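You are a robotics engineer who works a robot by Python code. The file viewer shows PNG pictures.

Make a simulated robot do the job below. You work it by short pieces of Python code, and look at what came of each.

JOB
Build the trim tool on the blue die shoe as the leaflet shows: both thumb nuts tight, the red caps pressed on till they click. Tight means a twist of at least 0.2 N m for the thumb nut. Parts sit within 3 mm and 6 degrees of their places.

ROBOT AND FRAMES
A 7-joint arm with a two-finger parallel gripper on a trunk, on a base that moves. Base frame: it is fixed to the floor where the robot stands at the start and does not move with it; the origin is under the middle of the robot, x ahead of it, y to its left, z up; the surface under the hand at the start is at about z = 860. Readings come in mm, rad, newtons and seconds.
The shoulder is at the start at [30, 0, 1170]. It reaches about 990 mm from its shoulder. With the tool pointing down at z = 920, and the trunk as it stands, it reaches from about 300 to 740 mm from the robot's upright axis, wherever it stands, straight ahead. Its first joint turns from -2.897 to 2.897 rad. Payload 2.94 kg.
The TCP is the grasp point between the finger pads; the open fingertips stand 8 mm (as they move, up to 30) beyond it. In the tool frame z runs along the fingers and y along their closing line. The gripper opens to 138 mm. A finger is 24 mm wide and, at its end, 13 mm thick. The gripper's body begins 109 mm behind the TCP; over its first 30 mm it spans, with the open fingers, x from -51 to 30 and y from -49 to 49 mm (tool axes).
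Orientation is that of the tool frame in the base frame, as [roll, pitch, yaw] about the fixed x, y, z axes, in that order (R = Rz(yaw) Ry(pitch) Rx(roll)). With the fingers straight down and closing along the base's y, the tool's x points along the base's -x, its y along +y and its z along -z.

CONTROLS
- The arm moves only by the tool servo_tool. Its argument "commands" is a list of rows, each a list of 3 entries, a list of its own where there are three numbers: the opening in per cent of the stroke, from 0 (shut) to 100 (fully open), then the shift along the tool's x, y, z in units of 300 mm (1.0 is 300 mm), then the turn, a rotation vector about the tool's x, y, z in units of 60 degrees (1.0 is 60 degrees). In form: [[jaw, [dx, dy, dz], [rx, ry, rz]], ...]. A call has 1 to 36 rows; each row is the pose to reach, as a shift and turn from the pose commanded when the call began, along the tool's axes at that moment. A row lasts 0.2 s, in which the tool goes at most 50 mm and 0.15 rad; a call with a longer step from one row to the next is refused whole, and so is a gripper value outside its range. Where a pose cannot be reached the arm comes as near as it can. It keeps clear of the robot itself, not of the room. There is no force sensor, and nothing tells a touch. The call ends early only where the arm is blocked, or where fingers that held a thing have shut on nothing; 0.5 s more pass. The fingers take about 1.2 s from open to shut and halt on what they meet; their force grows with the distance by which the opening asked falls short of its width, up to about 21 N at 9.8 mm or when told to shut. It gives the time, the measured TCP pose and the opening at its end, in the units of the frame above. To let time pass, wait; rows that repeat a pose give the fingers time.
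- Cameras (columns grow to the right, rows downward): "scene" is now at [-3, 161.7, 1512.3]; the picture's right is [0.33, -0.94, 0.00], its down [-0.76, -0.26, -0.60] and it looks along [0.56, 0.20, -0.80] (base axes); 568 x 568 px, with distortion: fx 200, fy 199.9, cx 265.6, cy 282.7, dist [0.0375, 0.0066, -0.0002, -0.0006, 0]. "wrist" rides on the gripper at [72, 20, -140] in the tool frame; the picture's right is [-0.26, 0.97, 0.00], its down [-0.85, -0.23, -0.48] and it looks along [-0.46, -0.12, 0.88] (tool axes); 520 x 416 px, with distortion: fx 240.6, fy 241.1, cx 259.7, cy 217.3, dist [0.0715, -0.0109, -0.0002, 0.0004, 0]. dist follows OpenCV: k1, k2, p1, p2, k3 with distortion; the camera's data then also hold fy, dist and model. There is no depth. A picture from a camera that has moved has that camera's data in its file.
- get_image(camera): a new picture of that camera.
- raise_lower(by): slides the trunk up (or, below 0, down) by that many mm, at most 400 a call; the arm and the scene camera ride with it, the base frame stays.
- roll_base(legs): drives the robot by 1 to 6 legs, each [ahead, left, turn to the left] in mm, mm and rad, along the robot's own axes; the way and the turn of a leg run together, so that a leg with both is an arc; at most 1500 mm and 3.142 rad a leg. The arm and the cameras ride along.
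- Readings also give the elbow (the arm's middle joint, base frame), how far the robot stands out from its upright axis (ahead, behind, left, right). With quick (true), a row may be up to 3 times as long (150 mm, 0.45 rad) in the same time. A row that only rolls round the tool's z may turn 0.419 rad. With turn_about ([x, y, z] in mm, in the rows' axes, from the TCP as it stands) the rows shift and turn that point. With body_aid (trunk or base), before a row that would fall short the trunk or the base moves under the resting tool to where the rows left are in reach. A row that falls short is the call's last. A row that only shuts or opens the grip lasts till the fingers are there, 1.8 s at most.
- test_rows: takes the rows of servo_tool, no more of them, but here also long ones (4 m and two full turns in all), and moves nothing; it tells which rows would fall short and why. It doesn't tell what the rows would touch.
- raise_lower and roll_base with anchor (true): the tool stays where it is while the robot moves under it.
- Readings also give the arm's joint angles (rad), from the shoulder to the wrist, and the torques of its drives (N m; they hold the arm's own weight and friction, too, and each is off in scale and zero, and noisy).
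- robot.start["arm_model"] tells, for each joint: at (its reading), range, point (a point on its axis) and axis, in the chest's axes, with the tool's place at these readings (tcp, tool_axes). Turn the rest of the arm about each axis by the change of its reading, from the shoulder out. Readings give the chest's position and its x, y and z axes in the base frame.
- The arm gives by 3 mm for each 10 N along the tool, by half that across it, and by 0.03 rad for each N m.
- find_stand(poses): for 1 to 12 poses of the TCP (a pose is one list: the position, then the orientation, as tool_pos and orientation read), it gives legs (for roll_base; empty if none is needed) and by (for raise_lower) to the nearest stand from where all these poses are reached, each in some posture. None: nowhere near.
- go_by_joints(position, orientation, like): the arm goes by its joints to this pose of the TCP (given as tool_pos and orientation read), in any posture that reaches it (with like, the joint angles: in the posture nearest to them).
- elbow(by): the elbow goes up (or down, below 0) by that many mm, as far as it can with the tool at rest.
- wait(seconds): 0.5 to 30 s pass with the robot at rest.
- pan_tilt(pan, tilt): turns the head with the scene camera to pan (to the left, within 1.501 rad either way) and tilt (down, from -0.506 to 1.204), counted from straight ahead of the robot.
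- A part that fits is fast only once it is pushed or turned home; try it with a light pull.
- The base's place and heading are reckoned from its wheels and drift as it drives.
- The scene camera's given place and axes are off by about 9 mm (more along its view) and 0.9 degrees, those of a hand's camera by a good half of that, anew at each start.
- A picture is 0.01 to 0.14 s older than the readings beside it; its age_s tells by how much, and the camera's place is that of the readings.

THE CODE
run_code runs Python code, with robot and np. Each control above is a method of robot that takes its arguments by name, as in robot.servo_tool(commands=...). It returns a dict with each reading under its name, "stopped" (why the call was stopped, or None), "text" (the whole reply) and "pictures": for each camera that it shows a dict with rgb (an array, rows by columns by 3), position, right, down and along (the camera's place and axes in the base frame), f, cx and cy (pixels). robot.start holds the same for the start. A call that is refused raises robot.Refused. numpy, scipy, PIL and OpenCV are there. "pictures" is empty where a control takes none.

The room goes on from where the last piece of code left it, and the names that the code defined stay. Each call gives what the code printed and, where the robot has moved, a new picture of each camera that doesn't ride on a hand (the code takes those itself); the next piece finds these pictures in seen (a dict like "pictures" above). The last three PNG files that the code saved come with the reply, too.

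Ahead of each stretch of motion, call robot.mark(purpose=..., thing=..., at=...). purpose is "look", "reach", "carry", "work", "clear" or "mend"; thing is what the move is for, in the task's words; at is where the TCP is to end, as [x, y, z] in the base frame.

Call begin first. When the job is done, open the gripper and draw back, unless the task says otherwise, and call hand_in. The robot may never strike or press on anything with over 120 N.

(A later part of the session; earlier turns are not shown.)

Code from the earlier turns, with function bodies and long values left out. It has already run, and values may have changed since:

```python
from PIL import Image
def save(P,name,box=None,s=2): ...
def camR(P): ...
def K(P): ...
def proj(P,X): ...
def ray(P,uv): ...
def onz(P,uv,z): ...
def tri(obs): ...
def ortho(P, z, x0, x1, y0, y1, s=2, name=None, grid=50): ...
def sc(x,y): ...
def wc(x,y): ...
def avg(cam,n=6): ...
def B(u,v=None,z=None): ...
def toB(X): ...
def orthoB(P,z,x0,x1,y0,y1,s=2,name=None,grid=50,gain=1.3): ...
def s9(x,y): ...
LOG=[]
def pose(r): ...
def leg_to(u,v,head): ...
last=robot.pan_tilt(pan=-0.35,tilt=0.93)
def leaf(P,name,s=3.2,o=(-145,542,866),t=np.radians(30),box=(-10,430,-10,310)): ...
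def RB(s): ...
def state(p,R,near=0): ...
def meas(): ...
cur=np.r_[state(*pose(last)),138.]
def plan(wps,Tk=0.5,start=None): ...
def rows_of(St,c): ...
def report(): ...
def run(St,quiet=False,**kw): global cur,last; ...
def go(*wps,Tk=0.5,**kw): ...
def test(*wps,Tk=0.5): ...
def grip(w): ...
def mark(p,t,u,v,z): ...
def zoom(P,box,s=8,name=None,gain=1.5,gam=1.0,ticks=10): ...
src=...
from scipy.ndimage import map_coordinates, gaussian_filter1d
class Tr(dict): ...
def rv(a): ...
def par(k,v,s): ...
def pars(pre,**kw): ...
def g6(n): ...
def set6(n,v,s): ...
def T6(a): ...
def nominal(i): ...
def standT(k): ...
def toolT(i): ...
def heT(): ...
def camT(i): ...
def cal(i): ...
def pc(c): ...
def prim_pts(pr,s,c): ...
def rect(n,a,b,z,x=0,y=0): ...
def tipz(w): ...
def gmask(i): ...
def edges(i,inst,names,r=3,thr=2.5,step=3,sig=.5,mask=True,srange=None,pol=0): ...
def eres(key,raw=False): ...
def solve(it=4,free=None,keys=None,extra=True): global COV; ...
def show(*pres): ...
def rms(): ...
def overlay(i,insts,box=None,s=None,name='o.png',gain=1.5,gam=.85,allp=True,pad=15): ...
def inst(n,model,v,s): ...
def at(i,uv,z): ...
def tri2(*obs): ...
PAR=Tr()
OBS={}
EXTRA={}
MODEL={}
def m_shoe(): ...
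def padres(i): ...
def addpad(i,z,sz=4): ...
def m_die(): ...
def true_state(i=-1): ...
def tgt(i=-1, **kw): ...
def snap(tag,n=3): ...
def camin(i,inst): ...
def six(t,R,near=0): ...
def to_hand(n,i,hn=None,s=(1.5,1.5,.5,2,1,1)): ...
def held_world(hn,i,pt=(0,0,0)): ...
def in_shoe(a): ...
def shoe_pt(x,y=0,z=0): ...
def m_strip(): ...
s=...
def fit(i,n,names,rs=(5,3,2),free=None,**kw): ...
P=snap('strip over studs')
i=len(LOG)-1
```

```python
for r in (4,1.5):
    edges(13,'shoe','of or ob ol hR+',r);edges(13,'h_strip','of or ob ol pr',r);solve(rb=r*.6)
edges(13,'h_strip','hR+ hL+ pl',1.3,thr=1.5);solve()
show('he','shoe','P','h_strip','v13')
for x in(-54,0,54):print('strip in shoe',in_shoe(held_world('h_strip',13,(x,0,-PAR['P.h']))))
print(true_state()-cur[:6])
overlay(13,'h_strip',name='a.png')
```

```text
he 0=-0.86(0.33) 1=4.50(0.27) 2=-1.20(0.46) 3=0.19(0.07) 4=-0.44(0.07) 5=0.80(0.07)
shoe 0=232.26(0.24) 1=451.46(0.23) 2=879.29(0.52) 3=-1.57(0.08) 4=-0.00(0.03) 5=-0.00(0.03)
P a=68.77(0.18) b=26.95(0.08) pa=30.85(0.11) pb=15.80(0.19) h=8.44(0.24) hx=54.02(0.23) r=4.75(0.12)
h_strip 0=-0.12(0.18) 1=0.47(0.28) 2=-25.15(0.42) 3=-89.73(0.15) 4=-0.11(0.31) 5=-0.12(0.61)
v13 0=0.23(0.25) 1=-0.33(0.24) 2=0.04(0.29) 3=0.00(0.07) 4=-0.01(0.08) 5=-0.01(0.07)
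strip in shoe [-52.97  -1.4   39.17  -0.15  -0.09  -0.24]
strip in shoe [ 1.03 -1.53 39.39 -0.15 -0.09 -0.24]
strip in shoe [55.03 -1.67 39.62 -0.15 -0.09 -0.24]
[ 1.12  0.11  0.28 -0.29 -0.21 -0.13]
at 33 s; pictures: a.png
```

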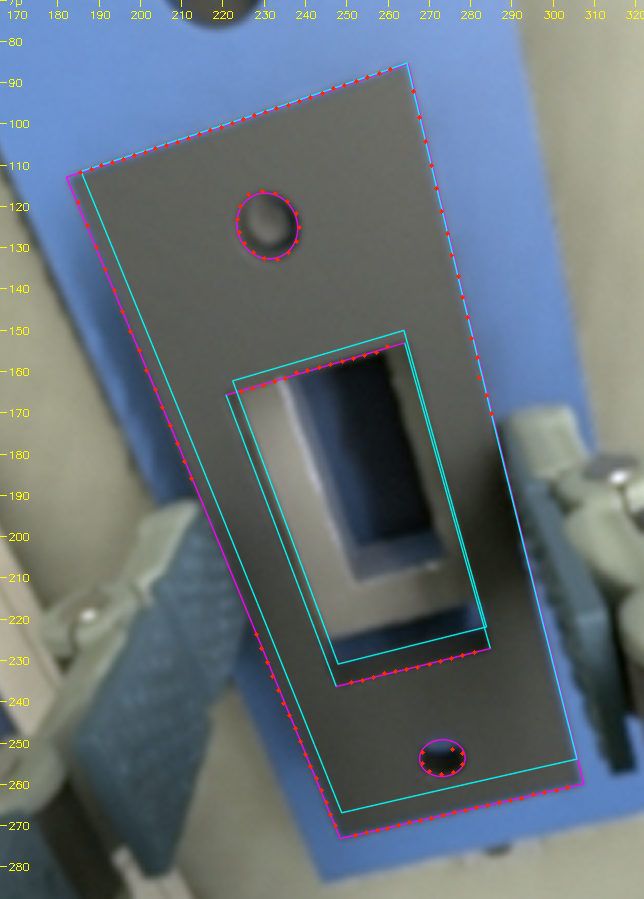

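```python
def loc(tag,names='of or ob ol hR+',rs=(4,1.5),full=False):
    snap(tag);i=len(LOG)-1
    for r in rs:
        edges(i,'shoe',names,r)
        if full: solve(rb=r*.6)
        else: solve(free=(f'v{i}.',),keys=[(i,'shoe')],extra=False,rb=r*.6)
    print('  true-cmd',true_state()-cur[:6],'res',np.median(abs(eres((i,'shoe'),True))).round(2));return i
go(dict(du=-1.0,dv=1.55,dz=-4.3,dyaw=.2,sp=20),Tk=.2)
i=loc('strip at tips')
for x in(-54,54):print('strip in shoe',in_shoe(held_world('h_strip',i,(x,0,-PAR['P.h']))))
zoom(LOG[i],(160,60,330,290),5,'b.png',gam=.7)
```

```text
t=33.8 cmd [231.5  451.55 947.7   88.5    0.     0.     0.  ] 
  meas-cmd [ 0.18  0.02 -0.5   0.12 -0.21 -0.17] w 54.1 stopped None 
  q [0.157, 0.293, -0.099, 2.323, 0.049, 0.529, -1.854] tau [0.88, -13.05, 0.49, -6.06, -0.14, -0.09, 0.12] trunk [-390.0, 64.0]
snap 14 strip at tips cam in tool [  72.66   20.42 -139.21] [-19.82 -26.11 102.81]
  true-cmd [ 1.02  0.18 -0.53  0.07 -0.14 -0.19] res 0.11
strip in shoe [-54.08  -0.3   34.     0.41  -0.02  -0.3 ]
strip in shoe [53.92  0.48 34.56  0.41 -0.02 -0.3 ]
at 34 s; pictures: scene, b.png
```

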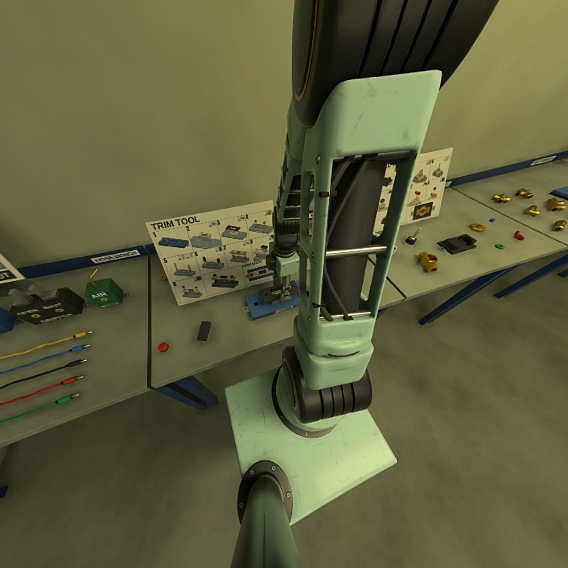

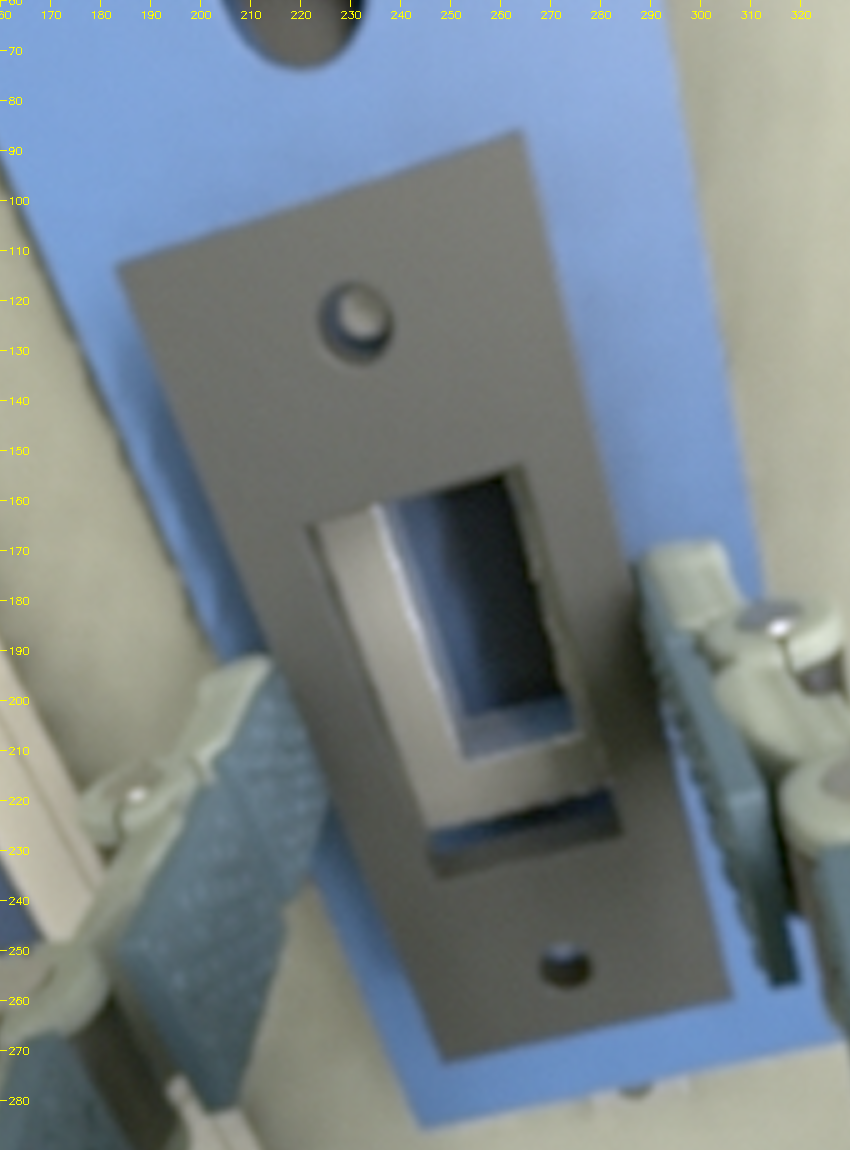

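```python
go(dict(dz=-5,dyaw=-.3,sp=12),dict(dz=-16.5,sp=25),Tk=.2)
i=loc('strip down')
inst('h_strip2','strip',g6('h_strip'),(1,1,2,1,3,3));fit(i,'h_strip2','of or ob ol pr',rs=(3,1.5));show('h_strip','h_strip2')
for x in(-54,54):print('strip in shoe',in_shoe(held_world('h_strip2',i,(x,0,-PAR['P.h']))))
zoom(LOG[i],(160,60,330,290),5,'b.png',gam=.7)
```

```text
t=35.6 cmd [231.5  451.55 926.2   88.2    0.     0.     0.  ] 
  meas-cmd [ 2.02 -0.02  1.1   0.02 -0.16 -0.22] w 54.1 stopped None 
  q [0.169, 0.349, -0.091, 2.328, 0.059, 0.469, -1.861] tau [0.27, -11.84, -0.16, -4.48, -0.14, -0.4, 0.21] trunk [-390.0, 64.0]
snap 15 strip down cam in tool [  72.21   19.09 -138.86] [-19.94 -26.02 102.71]
  true-cmd [ 2.14  0.62  1.12  0.1  -0.14 -0.21] res 0.11
h_strip 0=-0.12(0.18) 1=0.47(0.28) 2=-25.15(0.42) 3=-89.73(0.15) 4=-0.11(0.31) 5=-0.12(0.61)
h_strip2 0=0.06(0.16) 1=0.45(0.09) 2=-25.13(0.39) 3=-89.71(0.16) 4=0.11(0.30) 5=0.06(0.82)
strip in shoe [-52.99   0.57  14.36   0.16  -0.2   -0.1 ]
strip in shoe [55.01  0.88 14.55  0.16 -0.2  -0.1 ]
at 36 s; pictures: scene, b.png
```

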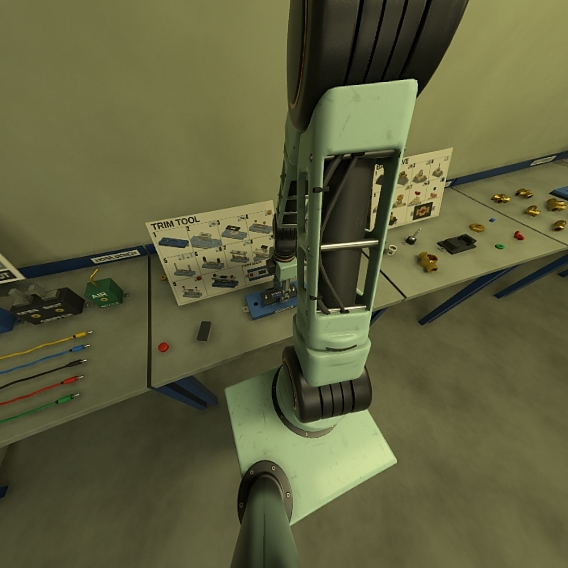

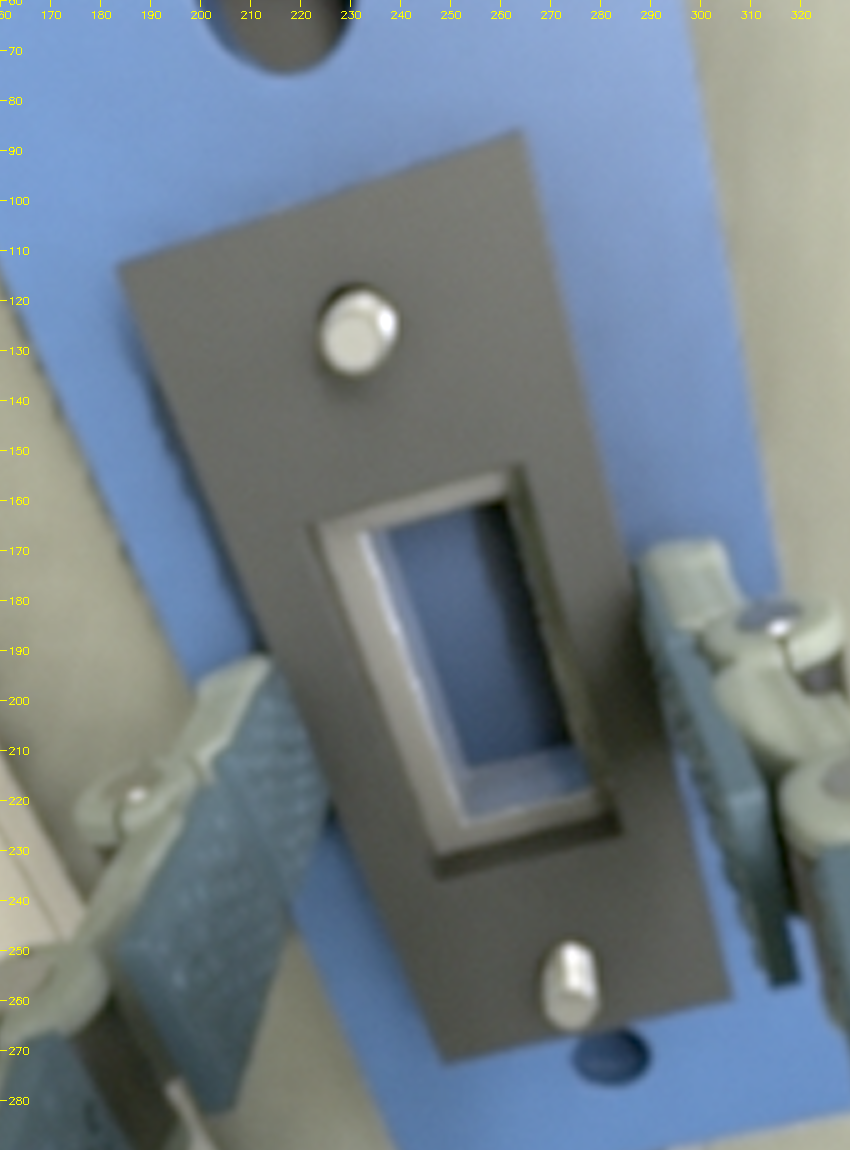

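```python
X,e=tri2((2,wc(214,241)),(3,wc(1079,65)),(0,wc(478,552)));print(X,e)
def m_nut():
    p=lambda k:PAR['N.'+k]
    return dict(top=('C',0,0,0,p('r')),tf=('Cf',0,0,0,p('r')),tn=('Cn',0,0,0,p('r')),hole=('C',0,0,0,p('rh')),bn=('Cn',0,0,-p('h1'),p('r')),
      sa=('S',0,0,-p('h1'),0,p('r'),1),sb=('S',0,0,-p('h1'),0,p('r'),-1),cn=('Cn',0,0,-p('h'),p('rc')))
MODEL['nut']=m_nut
pars('N',r=(14,2),rh=(4,1),h1=(9,3),h=(X[2]-860,3),rc=(7,2))
inst('nutA','nut',[*X,0,0,0],[5,5,5,0,0,0])
EXTRA['nutA_on']=lambda:(PAR['nutA.2']-PAR['N.h']-PAR['T.z'])/.2
for r in (3,1.5):
    edges(2,'nutA','tf hole+ bn',r);edges(3,'nutA','tf hole+ bn',r);solve(free=('nutA.','N.'),rb=r*.6)
show('nutA','N')
Image.fromarray(np.hstack([overlay(2,'nutA',(60,70,120,130),10,None),overlay(3,'nutA',(398,0,458,60),10,None)])).save('a.png')
Image.fromarray(np.hstack([zoom(LOG[2],(60,70,120,130),10),zoom(LOG[3],(398,0,458,60),10)])).save('b.png')
```

```text
[377.87 348.17 872.52] [array([0.4, 0.2]), array([-0.1,  0.5]), array([-0.3,  0. ])]
nutA 0=378.17(0.09) 1=348.06(0.09) 2=872.85(0.25) 3=0.00(0.00) 4=0.00(0.00) 5=0.00(0.00)
N r=12.60(0.14) rh=3.92(0.11) h1=9.80(0.60) h=12.95(0.32) rc=7.00(2.00)
at 36 s; pictures: a.png, b.png
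```

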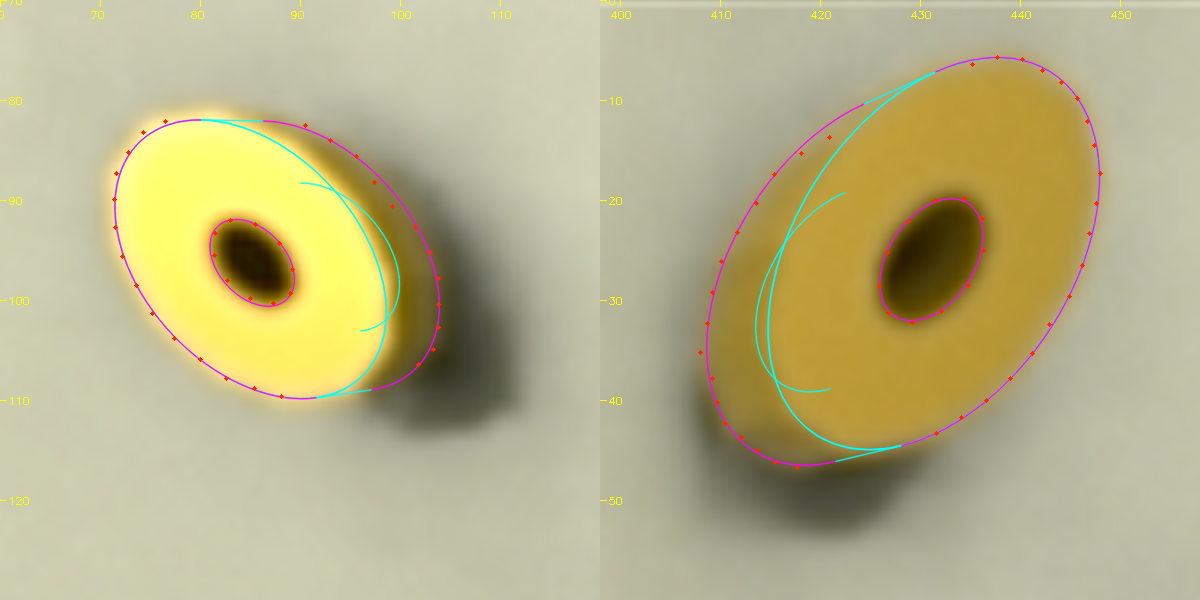

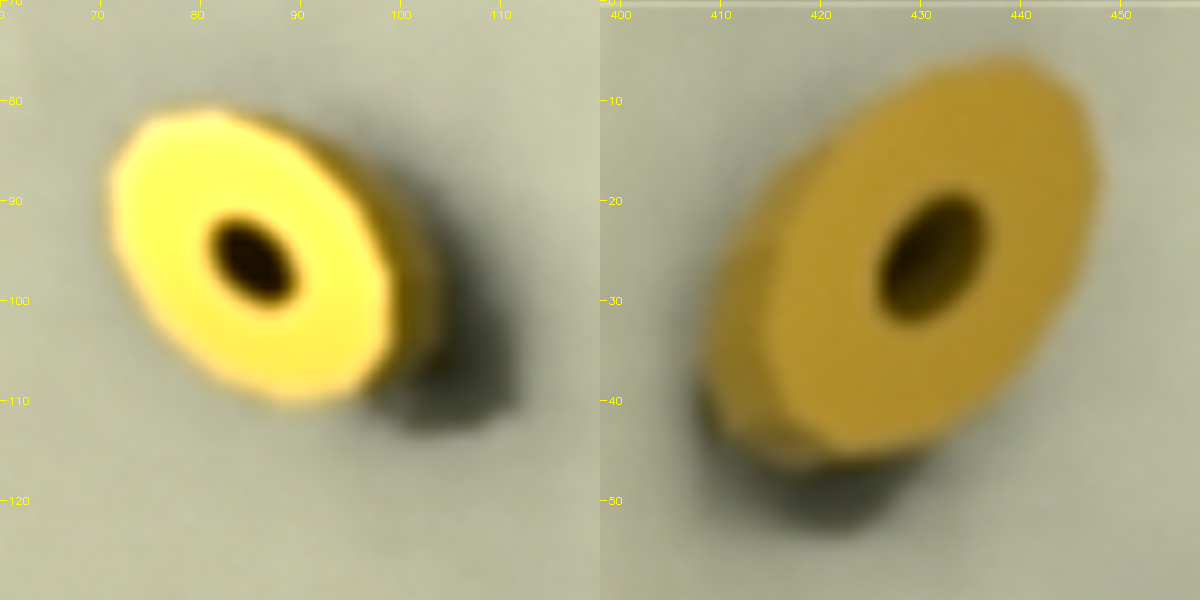

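```python
mark('clear','the dark stripper plate',231,451,968)
go(dict(du=-.9,dv=-.5,dz=.3,t=.15),dict(jaw=68,t=.25),Tk=.1,quiet=True)
mark('reach','the first thumb nut',378,348,893)
go(dict(z=968,sp=130),dict(u=377,v=347.5,z=962,yaw=105,jaw=44),dict(z=915,sp=90))
P=snap('over nutA');i=len(LOG)-1
for r in (4,1.5):
    edges(i,'nutA','tf hole+ bn',r);edges(i,'shoe','or of',r);solve(rb=r*.6)
show('nutA','N','T',f'v{i}');print(true_state())
overlay(i,'nutA shoe',(0,100,340,380),s=3.5,name='a.png');orthoB(cal(i),PAR['nutA.2'],358,398,328,368,20,'b.png',grid=10)
```

```text
t=39.3 cmd [377.  347.5 915.  105.    0.    0.   44. ] 
  meas-cmd [ 3.26 -0.72 -0.7  -0.05  0.    0.12] w 42.6 stopped None 
  q [0.689, 0.358, -0.12, 2.382, 0.115, 0.407, -2.751] tau [1.14, -11.97, 0.76, -4.59, -0.17, -0.13, 0.14] trunk [-390.0, 64.0]
snap 16 over nutA cam in tool [  71.53   20.1  -140.26] [-19.87 -26.07 102.75]
nutA 0=378.11(0.27) 1=347.88(0.25) 2=872.89(0.56) 3=0.00(0.00) 4=0.00(0.00) 5=0.00(0.00)
N r=12.54(0.11) rh=3.96(0.09) h1=9.97(0.54) h=12.95(0.49) rc=7.00(2.00)
T z=859.94(0.50)
v16 0=0.15(0.32) 1=0.33(0.27) 2=0.13(0.44) 3=0.01(0.07) 4=0.02(0.08) 5=0.00(0.08)
[380.18 347.05 914.57 104.94   0.06   0.13]
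at 39 s; pictures: scene, a.png, b.png
```

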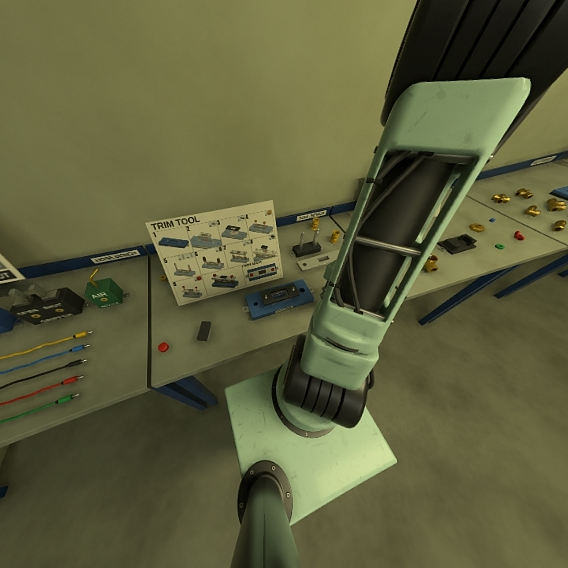

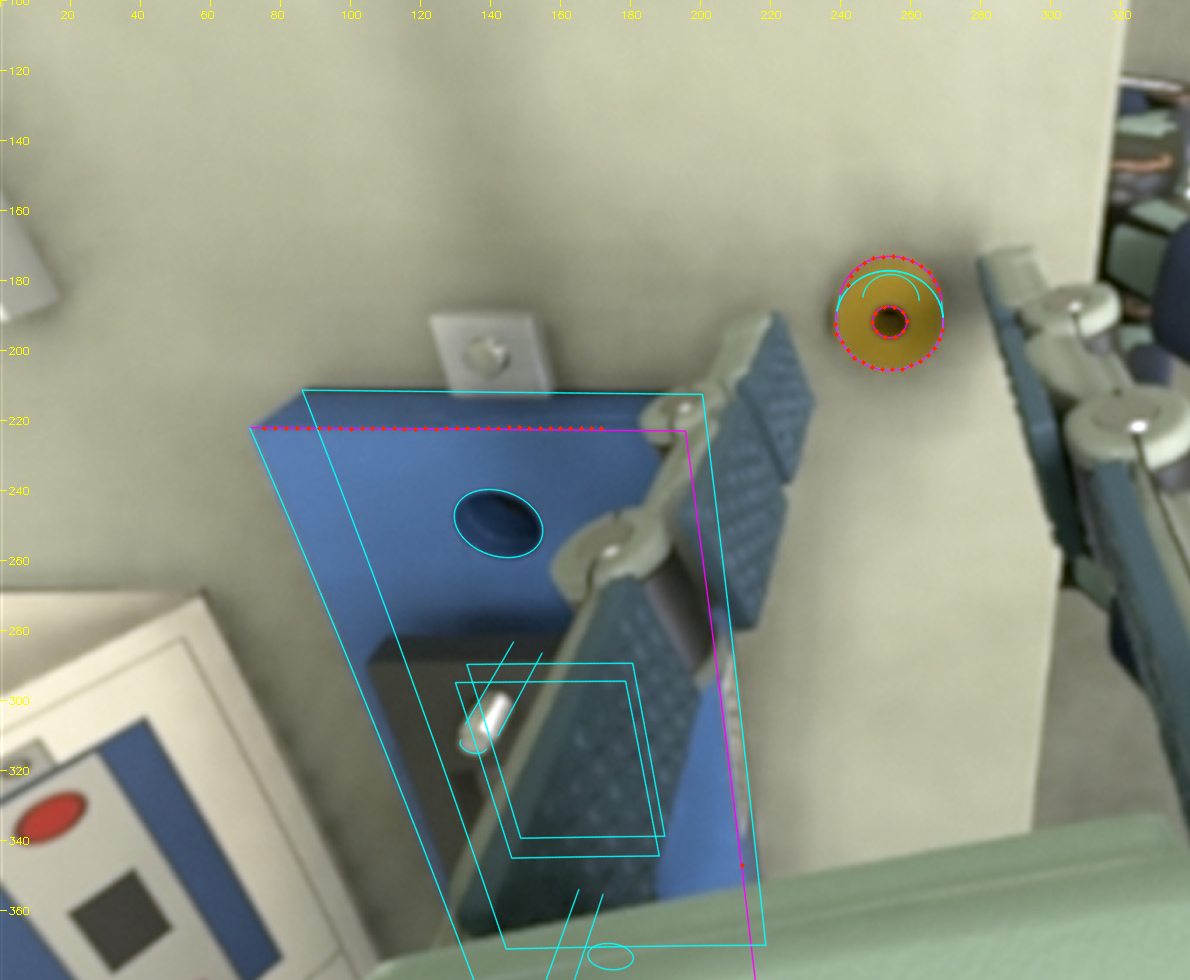

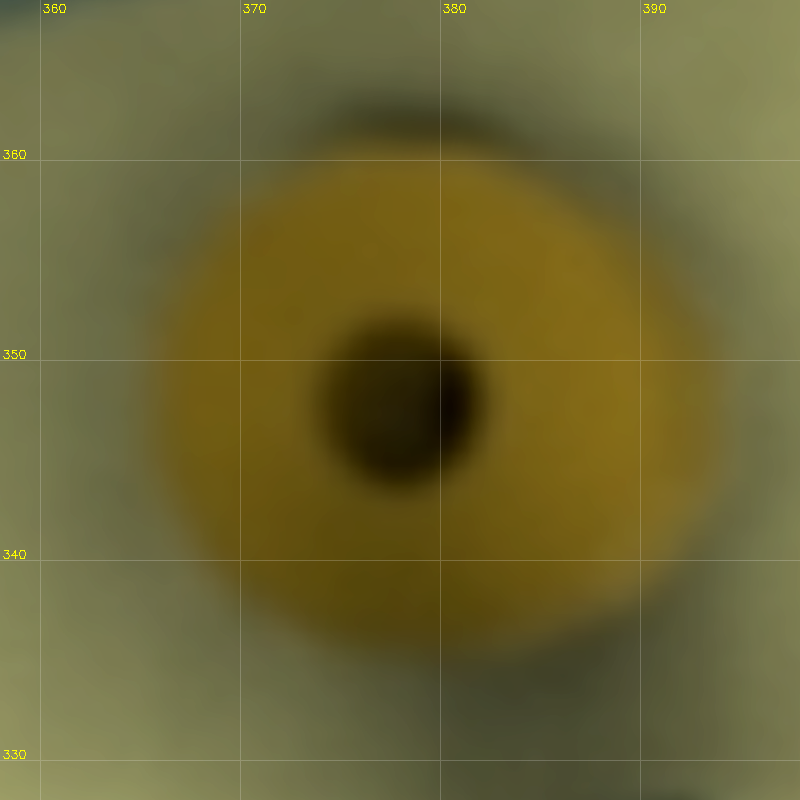

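```python
def flats(i,n,r0=12.6,ch=None):
    P=cal(i);c=np.array(g6(n)[:3]);cam=toB(P['position']);a0=np.arctan2(c[1]-cam[1],c[0]-cam[0])
    an=a0+np.radians(np.arange(-88,89,2.));rr=np.arange(r0-3,r0+3,.05)
    X=c+np.stack([np.outer(np.cos(an),rr),np.outer(np.sin(an),rr),np.zeros((len(an),len(rr)))],-1);uv=proj(P,B(X))
    im=P['rgb'].astype(float);im=im[...,0]-1.3*im[...,2]
    pf=map_coordinates(im,[uv[...,1],uv[...,0]],order=3);pf=(pf-pf[:,-5:].mean(1)[:,None])/(pf[:,:5].mean(1)-pf[:,-5:].mean(1))[:,None]
    r=rr[0]+pf.sum(1)*.05
    for N in(10,12,14,16):
        A=np.c_[np.vander(an-a0,5),np.cos(N*an),np.sin(N*an)];x=np.linalg.lstsq(A,r,rcond=None)[0]
        print(i,N,'amp %.2f'%np.hypot(*x[-2:]),'flat at %.1f'%((np.degrees(np.arctan2(x[-1],x[-2]))/N+180/N)%(360/N)),'r %.2f'%r.mean())
for i in(2,3,16): flats(i,'nutA')
```

```text
2 10 amp 0.00 flat at 4.7 r 12.59
2 12 amp 0.06 flat at 28.7 r 12.59
2 14 amp 0.01 flat at 9.2 r 12.59
2 16 amp 0.01 flat at 14.8 r 12.59
3 10 amp 0.03 flat at 1.2 r 12.44
3 12 amp 0.10 flat at 29.0 r 12.44
3 14 amp 0.02 flat at 6.7 r 12.44
3 16 amp 0.01 flat at 19.3 r 12.44
16 10 amp 0.01 flat at 9.9 r 12.51
16 12 amp 0.07 flat at 28.4 r 12.51
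16 14 amp 0.01 flat at 11.7 r 12.51
16 16 amp 0.02 flat at 1.2 r 12.51
at 39 s; pictures: none, as the robot has not moved
```

```python
go(tgt(u=PAR['nutA.0'],v=PAR['nutA.1'],z=893.5,yaw=88.7,sp=50),Tk=.3)
grip(0)
P=snap('nutA gripped');i=len(LOG)-1
to_hand('nutA',i,s=(2,2,.5,0,.5,.5));fit(i,'h_nutA','tf hole+ bn',rs=(3,1.5),mask=True);show('h_nutA');print(true_state())
overlay(i,'h_nutA',name='a.png',pad=35)
```

```text
t=40.4 cmd [374.93 348.32 893.93  88.76   0.     0.    44.  ] 
  meas-cmd [ 2.61 -0.28 -0.93 -0.2   0.1   0.17] w 42.6 stopped None 
  q [0.644, 0.426, -0.159, 2.386, 0.206, 0.344, -2.543] tau [-0.17, -13.3, -0.16, -3.84, -0.24, -0.07, 0.17] trunk [-390.0, 64.0]
t=41.2 cmd [374.93 348.32 893.93  88.76   0.     0.     0.  ] 
  meas-cmd [ 2.39 -0.33 -0.63 -0.2   0.1   0.17] w 25.4 stopped None 
  q [0.644, 0.424, -0.159, 2.386, 0.206, 0.344, -2.543] tau [0.47, -12.28, 0.11, -4.08, -0.26, -0.03, 0.1] trunk [-390.0, 64.0]
snap 17 nutA gripped cam in tool [  73.09   19.08 -140.05] [-19.9  -25.95 102.68]
h_nutA 0=-0.08(0.19) 1=-0.77(0.23) 2=-20.32(0.47) 3=-88.59(0.00) 4=-0.12(0.49) 5=0.09(0.49)
[377.9  348.42 893.31  88.59   0.1    0.15]
at 41 s; pictures: scene, a.png
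```

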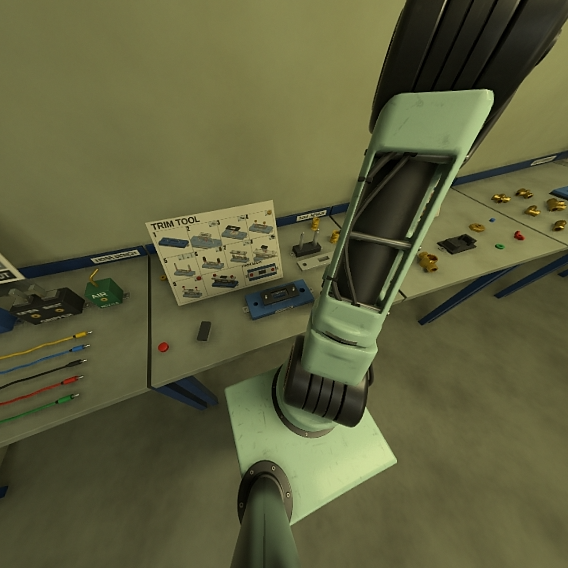

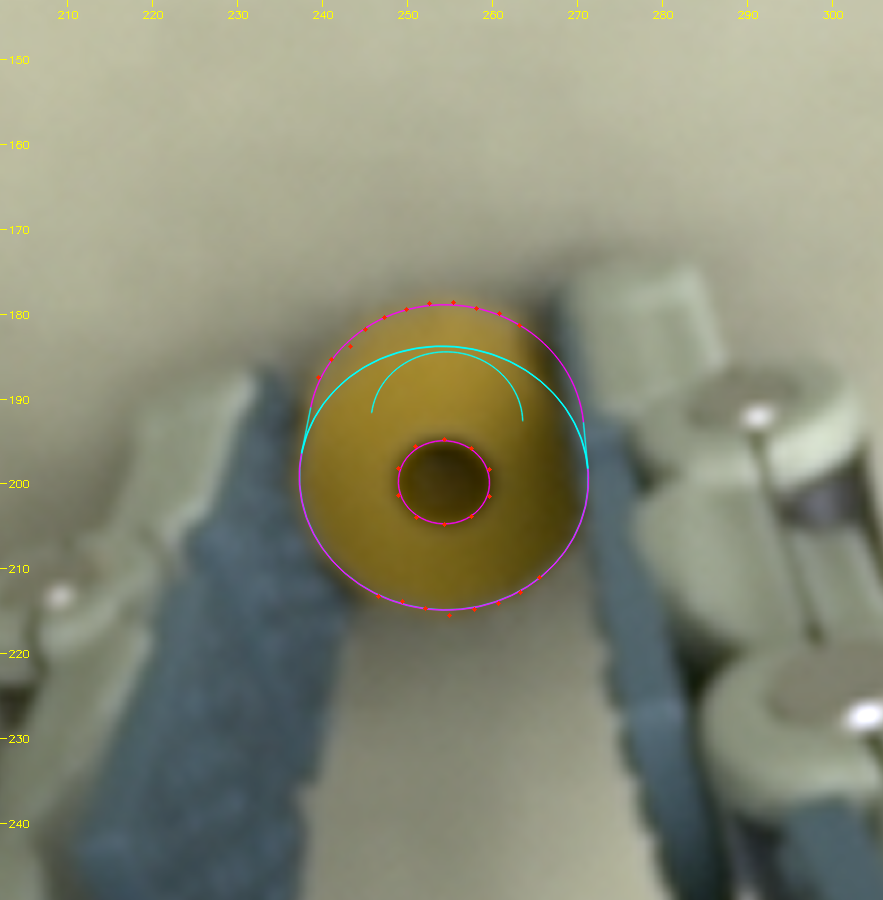

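```python
sR=shoe_pt(PAR['S.sx'],0,PAR['S.sh']);print(sR)
mark('carry','the first thumb nut onto the right stud',sR[0],sR[1],942)
go(dict(z=965,sp=140,yaw=100),dict(u=sR[0]-2.3,v=sR[1]-.8,z=972,yaw=138,sp=150),dict(z=950,sp=45))
i=loc('nutA over stud')
inst('h_nutA2','nut',g6('h_nutA'),(1,1,.3,0,.5,.5));fit(i,'h_nutA2','tf hole+ bn',rs=(3,1.5));show('h_nutA','h_nutA2')
print('nut in shoe',in_shoe(held_world('h_nutA2',i,(0,0,-PAR['N.h']))))
overlay(i,'shoe h_nutA2',(60,40,400,380),s=3,name='a.png');overlay(i,'h_nutA2',name='b.png',pad=25)
```

```text
[286.4  449.87 912.63]
t=44.1 cmd [284.1  449.07 950.   138.     0.     0.     0.  ] 
  meas-cmd [ 1.77 -1.35 -1.5  -0.28 -0.31  0.  ] w 25.4 stopped None 
  q [0.44, 0.318, 0.047, 2.274, -0.031, 0.555, -2.787] tau [0.79, -12.28, 0.41, -5.53, -0.2, -0.13, 0.1] trunk [-390.0, 64.0]
snap 18 nutA over stud cam in tool [  73.78   19.39 -139.03] [-19.9  -26.03 102.63]
  true-cmd [ 2.09 -0.23 -1.82 -0.2  -0.28  0.04] res 0.1
h_nutA 0=-0.08(0.19) 1=-0.77(0.23) 2=-20.32(0.47) 3=-88.59(0.00) 4=-0.12(0.49) 5=0.09(0.49)
h_nutA2 0=-0.08(0.18) 1=-0.94(0.18) 2=-20.24(0.29) 3=-88.59(0.00) 4=-0.15(0.49) 5=0.07(0.49)
nut in shoe [54.68 -0.52 35.81 50.79 -0.22 -0.12]
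at 44 s; pictures: scene, a.png, b.png
```

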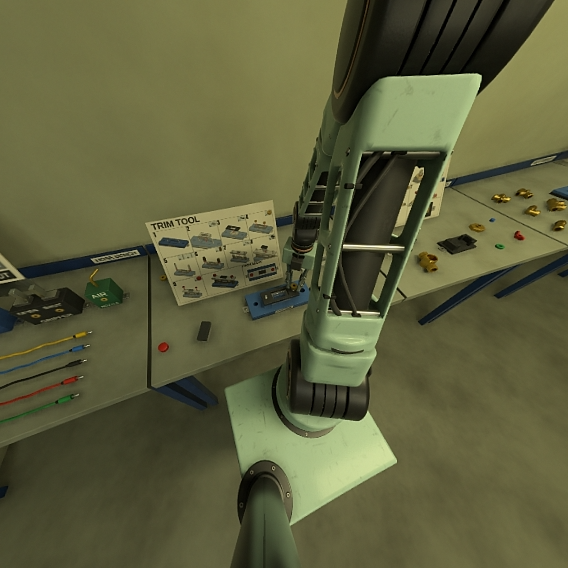

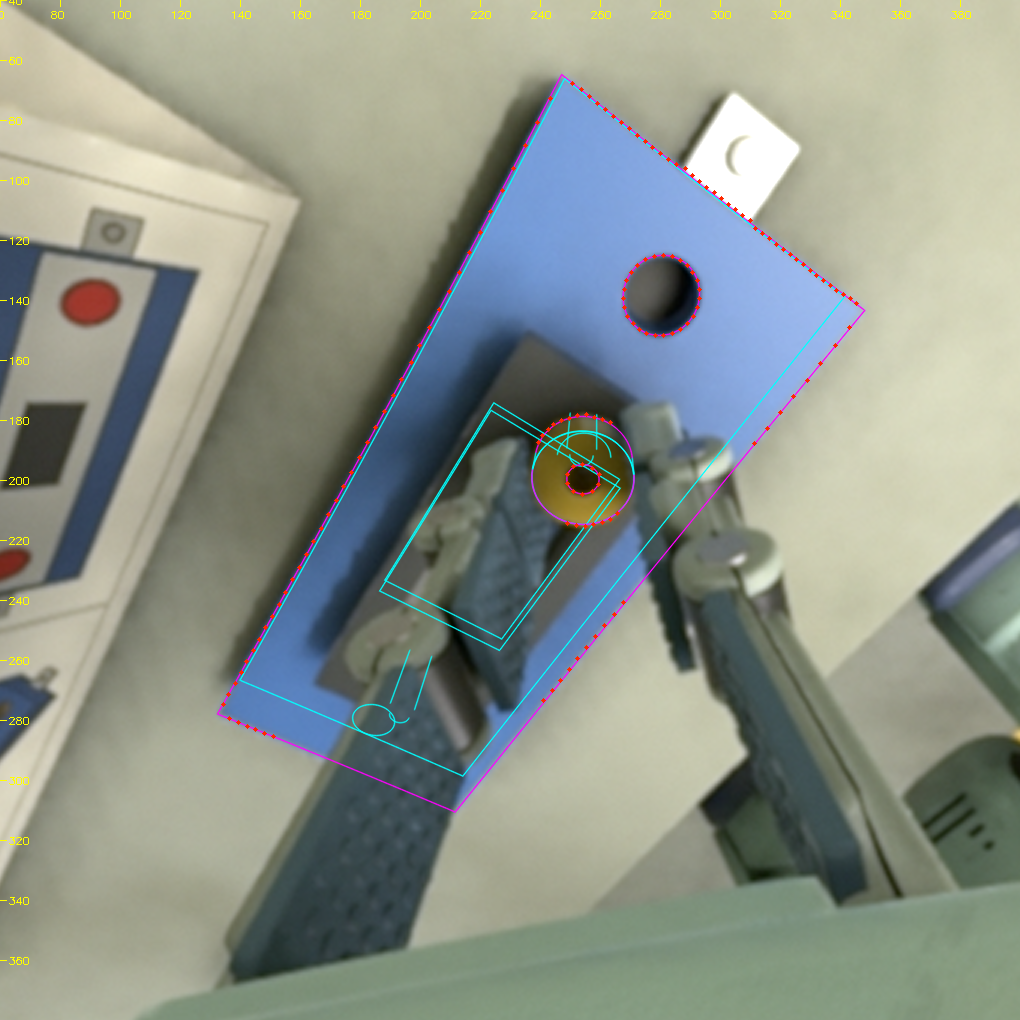

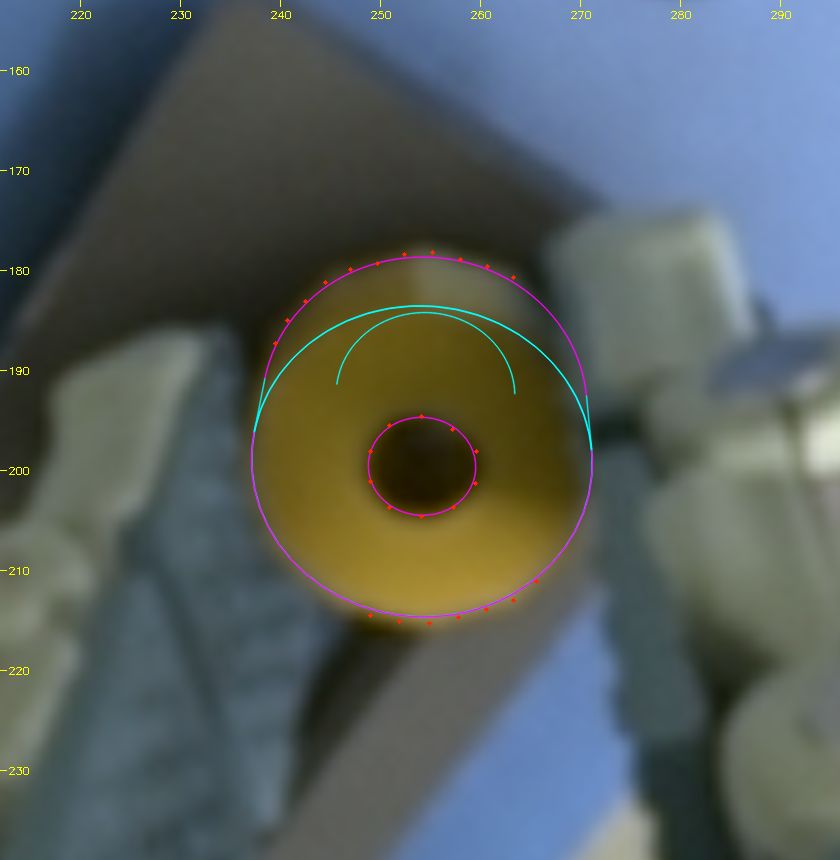

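```python
go(dict(du=-.6,dv=.5,dz=-1,t=.2),dict(dz=-6,sp=12),Tk=.2)
def nutchk(tag,base='h_nutA2',names='of or ob ol hR+'):
    i=loc(tag,names);n=f'h_n{i}'
    inst(n,'nut',g6(base),(1,1,.3,0,.5,.5));fit(i,n,'tf hole+ bn',rs=(3,1.5));show(n)
    print('  nut in shoe',in_shoe(held_world(n,i,(0,0,-PAR['N.h']))));OBS.pop((i,n));return i
i=nutchk('nutA on stud');zoom(LOG[i],(200,140,310,250),7,'b.png')
```

```text
t=45.4 cmd [283.5  449.57 943.   138.     0.     0.     0.  ] 
  meas-cmd [ 2.34 -0.71  0.7  -0.28 -0.31  0.  ] w 25.4 stopped None 
  q [0.436, 0.333, 0.047, 2.274, -0.033, 0.541, -2.78] tau [-0.51, -12.43, 0.59, -6.1, -0.2, -0.18, 0.13] trunk [-390.0, 64.0]
snap 19 nutA on stud cam in tool [  72.65   18.82 -139.42] [-19.85 -25.94 102.71]
  true-cmd [ 2.17  0.1   0.26 -0.23 -0.28 -0.03] res 0.1
h_n19 0=-0.11(0.17) 1=-0.99(0.18) 2=-20.15(0.29) 3=-88.59(0.00) 4=-0.18(0.49) 5=0.04(0.49)
  nut in shoe [54.22  0.32 30.97 50.76 -0.17 -0.18]
at 45 s; pictures: scene, b.png
```

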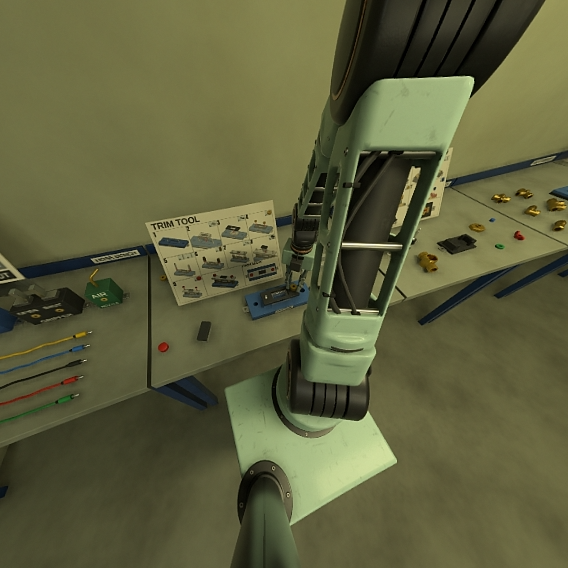

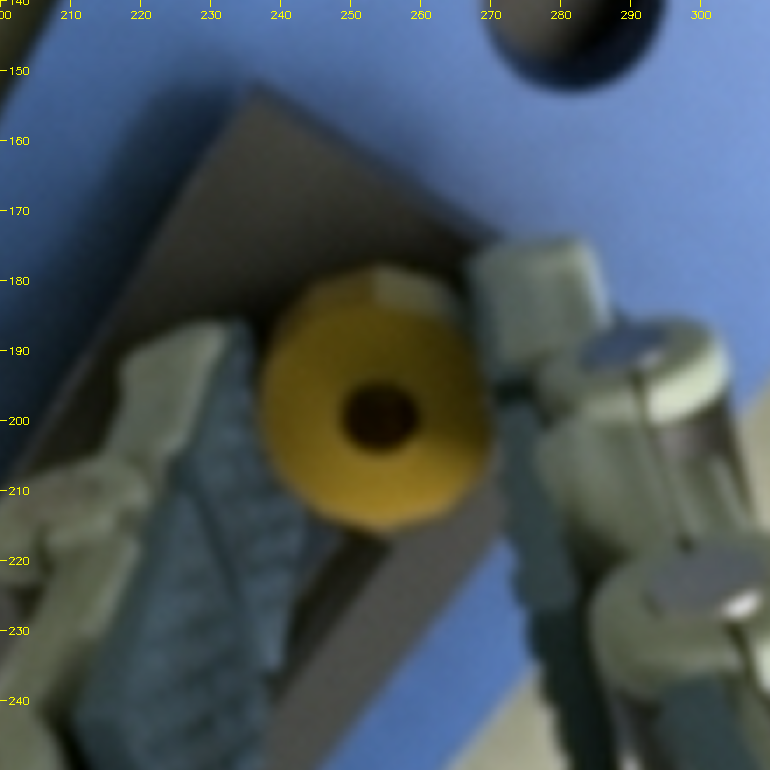

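```python
go(dict(dz=-4,dv=-.2,sp=12),Tk=.2)
i=nutchk('nutA on stud 2')
```

```text
t=46.1 cmd [283.5  449.37 939.   138.     0.     0.     0.  ] 
  meas-cmd [ 1.93  0.32  3.1  -0.28 -0.15  0.01] w 25.4 stopped None 
  q [0.438, 0.337, 0.047, 2.274, -0.035, 0.536, -2.782] tau [0.65, -8.16, 1.14, -4.38, -0.15, -0.59, 0.06] trunk [-390.0, 64.0]
snap 20 nutA on stud 2 cam in tool [  72.51   20.   -140.51] [-19.87 -25.98 102.61]
  true-cmd [ 2.43 -0.1   3.25 -0.21 -0.14 -0.01] res 0.11
h_n20 0=-0.24(0.18) 1=-0.99(0.18) 2=-20.16(0.29) 3=-88.59(0.00) 4=-0.13(0.49) 5=0.07(0.49)
  nut in shoe [54.58 -0.09 29.95 50.79 -0.08 -0.16]
at 46 s; pictures: scene
```

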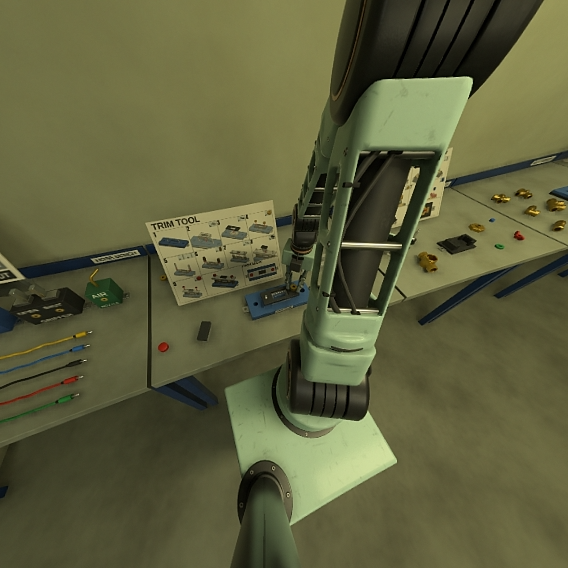

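```python
def twist(d,dz=0,off=(0,0),w=100,du=0,dv=0,jaw=None,Tk=.3):
    St=plan([dict(dyaw=d,dz=dz,w=w,du=du,dv=dv)],Tk)
    o=np.array([off[0],off[1],0.]);o0=rv([0,0,cur[3]])@o
    for s in St: s[:3]+=o0-rv([0,0,s[3]])@o
    run(St)
mark('work','the first thumb nut, turning it tight',sR[0],sR[1],935)
offA=(-.1,-.95)
twist(-165,-.5,offA,du=-.3)
i=nutchk('nutA turn 1',names='of or ob ol hR+ hL+');overlay(i,'shoe',(60,40,460,340),s=3,name='a.png')
```

```text
t=48.5 cmd [284.43 450.81 938.5  -27.     0.     0.     0.  ] 
  meas-cmd [ 1.96  0.7   3.8   0.11 -0.09 -0.31] w 25.4 stopped None 
  q [-0.199, 0.419, -0.667, 2.271, 0.463, 0.585, -0.365] tau [-1.43, -8.69, -0.12, -4.54, 0.42, -0.26, 0.25] trunk [-390.0, 64.0]
snap 21 nutA turn 1 cam in tool [  72.34   19.5  -140.78] [-19.99 -25.86 102.75]
  true-cmd [ 1.95 -0.01  3.29  0.17 -0.1  -0.28] res 0.13
h_n21 0=-0.15(0.18) 1=-0.90(0.18) 2=-20.21(0.29) 3=-88.59(0.00) 4=-0.13(0.49) 5=0.03(0.49)
  nut in shoe [  53.75    0.1    29.45 -113.84   -0.2    -0.2 ]
at 48 s; pictures: scene, a.png
```

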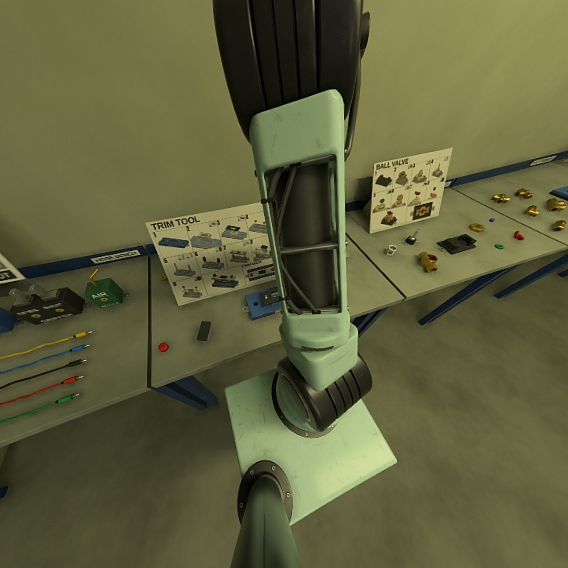

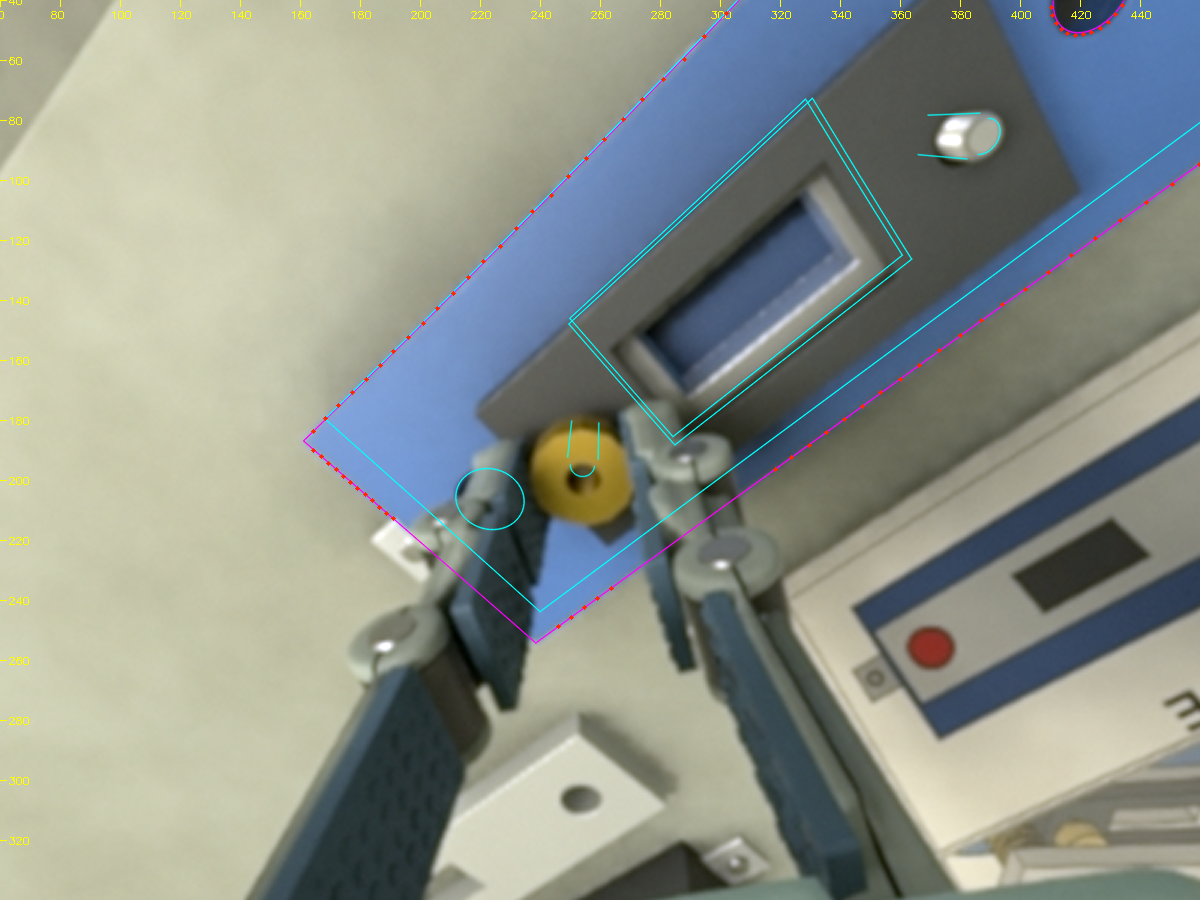

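```python
print([l for l in last['text'].split('\n') if 'allow' in l])
test(dict(dyaw=-195,w=100))
twist(-195,-.5,offA)
i=nutchk('nutA turn 2',names='of or ob ol hR+ hL+');overlay(i,'shoe',(60,40,460,340),s=3,name='a.png');zoom(LOG[i],(200,140,310,250),7,'b.png')
print([l for l in last['text'].split('\n') if 'allow' in l])
```

```text
["joints allow a turn about the tool's z of: [4.014, -4.014]"]
13 rows: every row is in reach
t=51.4 cmd [ 283.2   449.37  938.   -222.      0.      0.      0.  ] 
  meas-cmd [ 2.54 -0.85  2.5   0.01 -0.01 -0.27] w 25.4 stopped None 
  q [-0.677, 0.874, -1.332, 2.279, 1.108, 0.977, 2.492] tau [0.27, -10.77, -4.16, -4.75, 0.57, 0.14, 0.2] trunk [-390.0, 64.0]
snap 22 nutA turn 2 cam in tool [  72.64   18.44 -139.72] [-19.8  -26.03 102.72]
  true-cmd [ 2.53 -0.19  2.52  0.03  0.04 -0.26] res 0.09
h_n22 0=-0.16(0.18) 1=-0.96(0.18) 2=-20.16(0.29) 3=-88.59(0.00) 4=-0.14(0.49) 5=0.04(0.49)
  nut in shoe [54.43 -0.05 28.23 51.03  0.12 -0.37]
["joints allow a turn about the tool's z of: [0.524, -6.283]"]
at 51 s; pictures: scene, a.png, b.png
```

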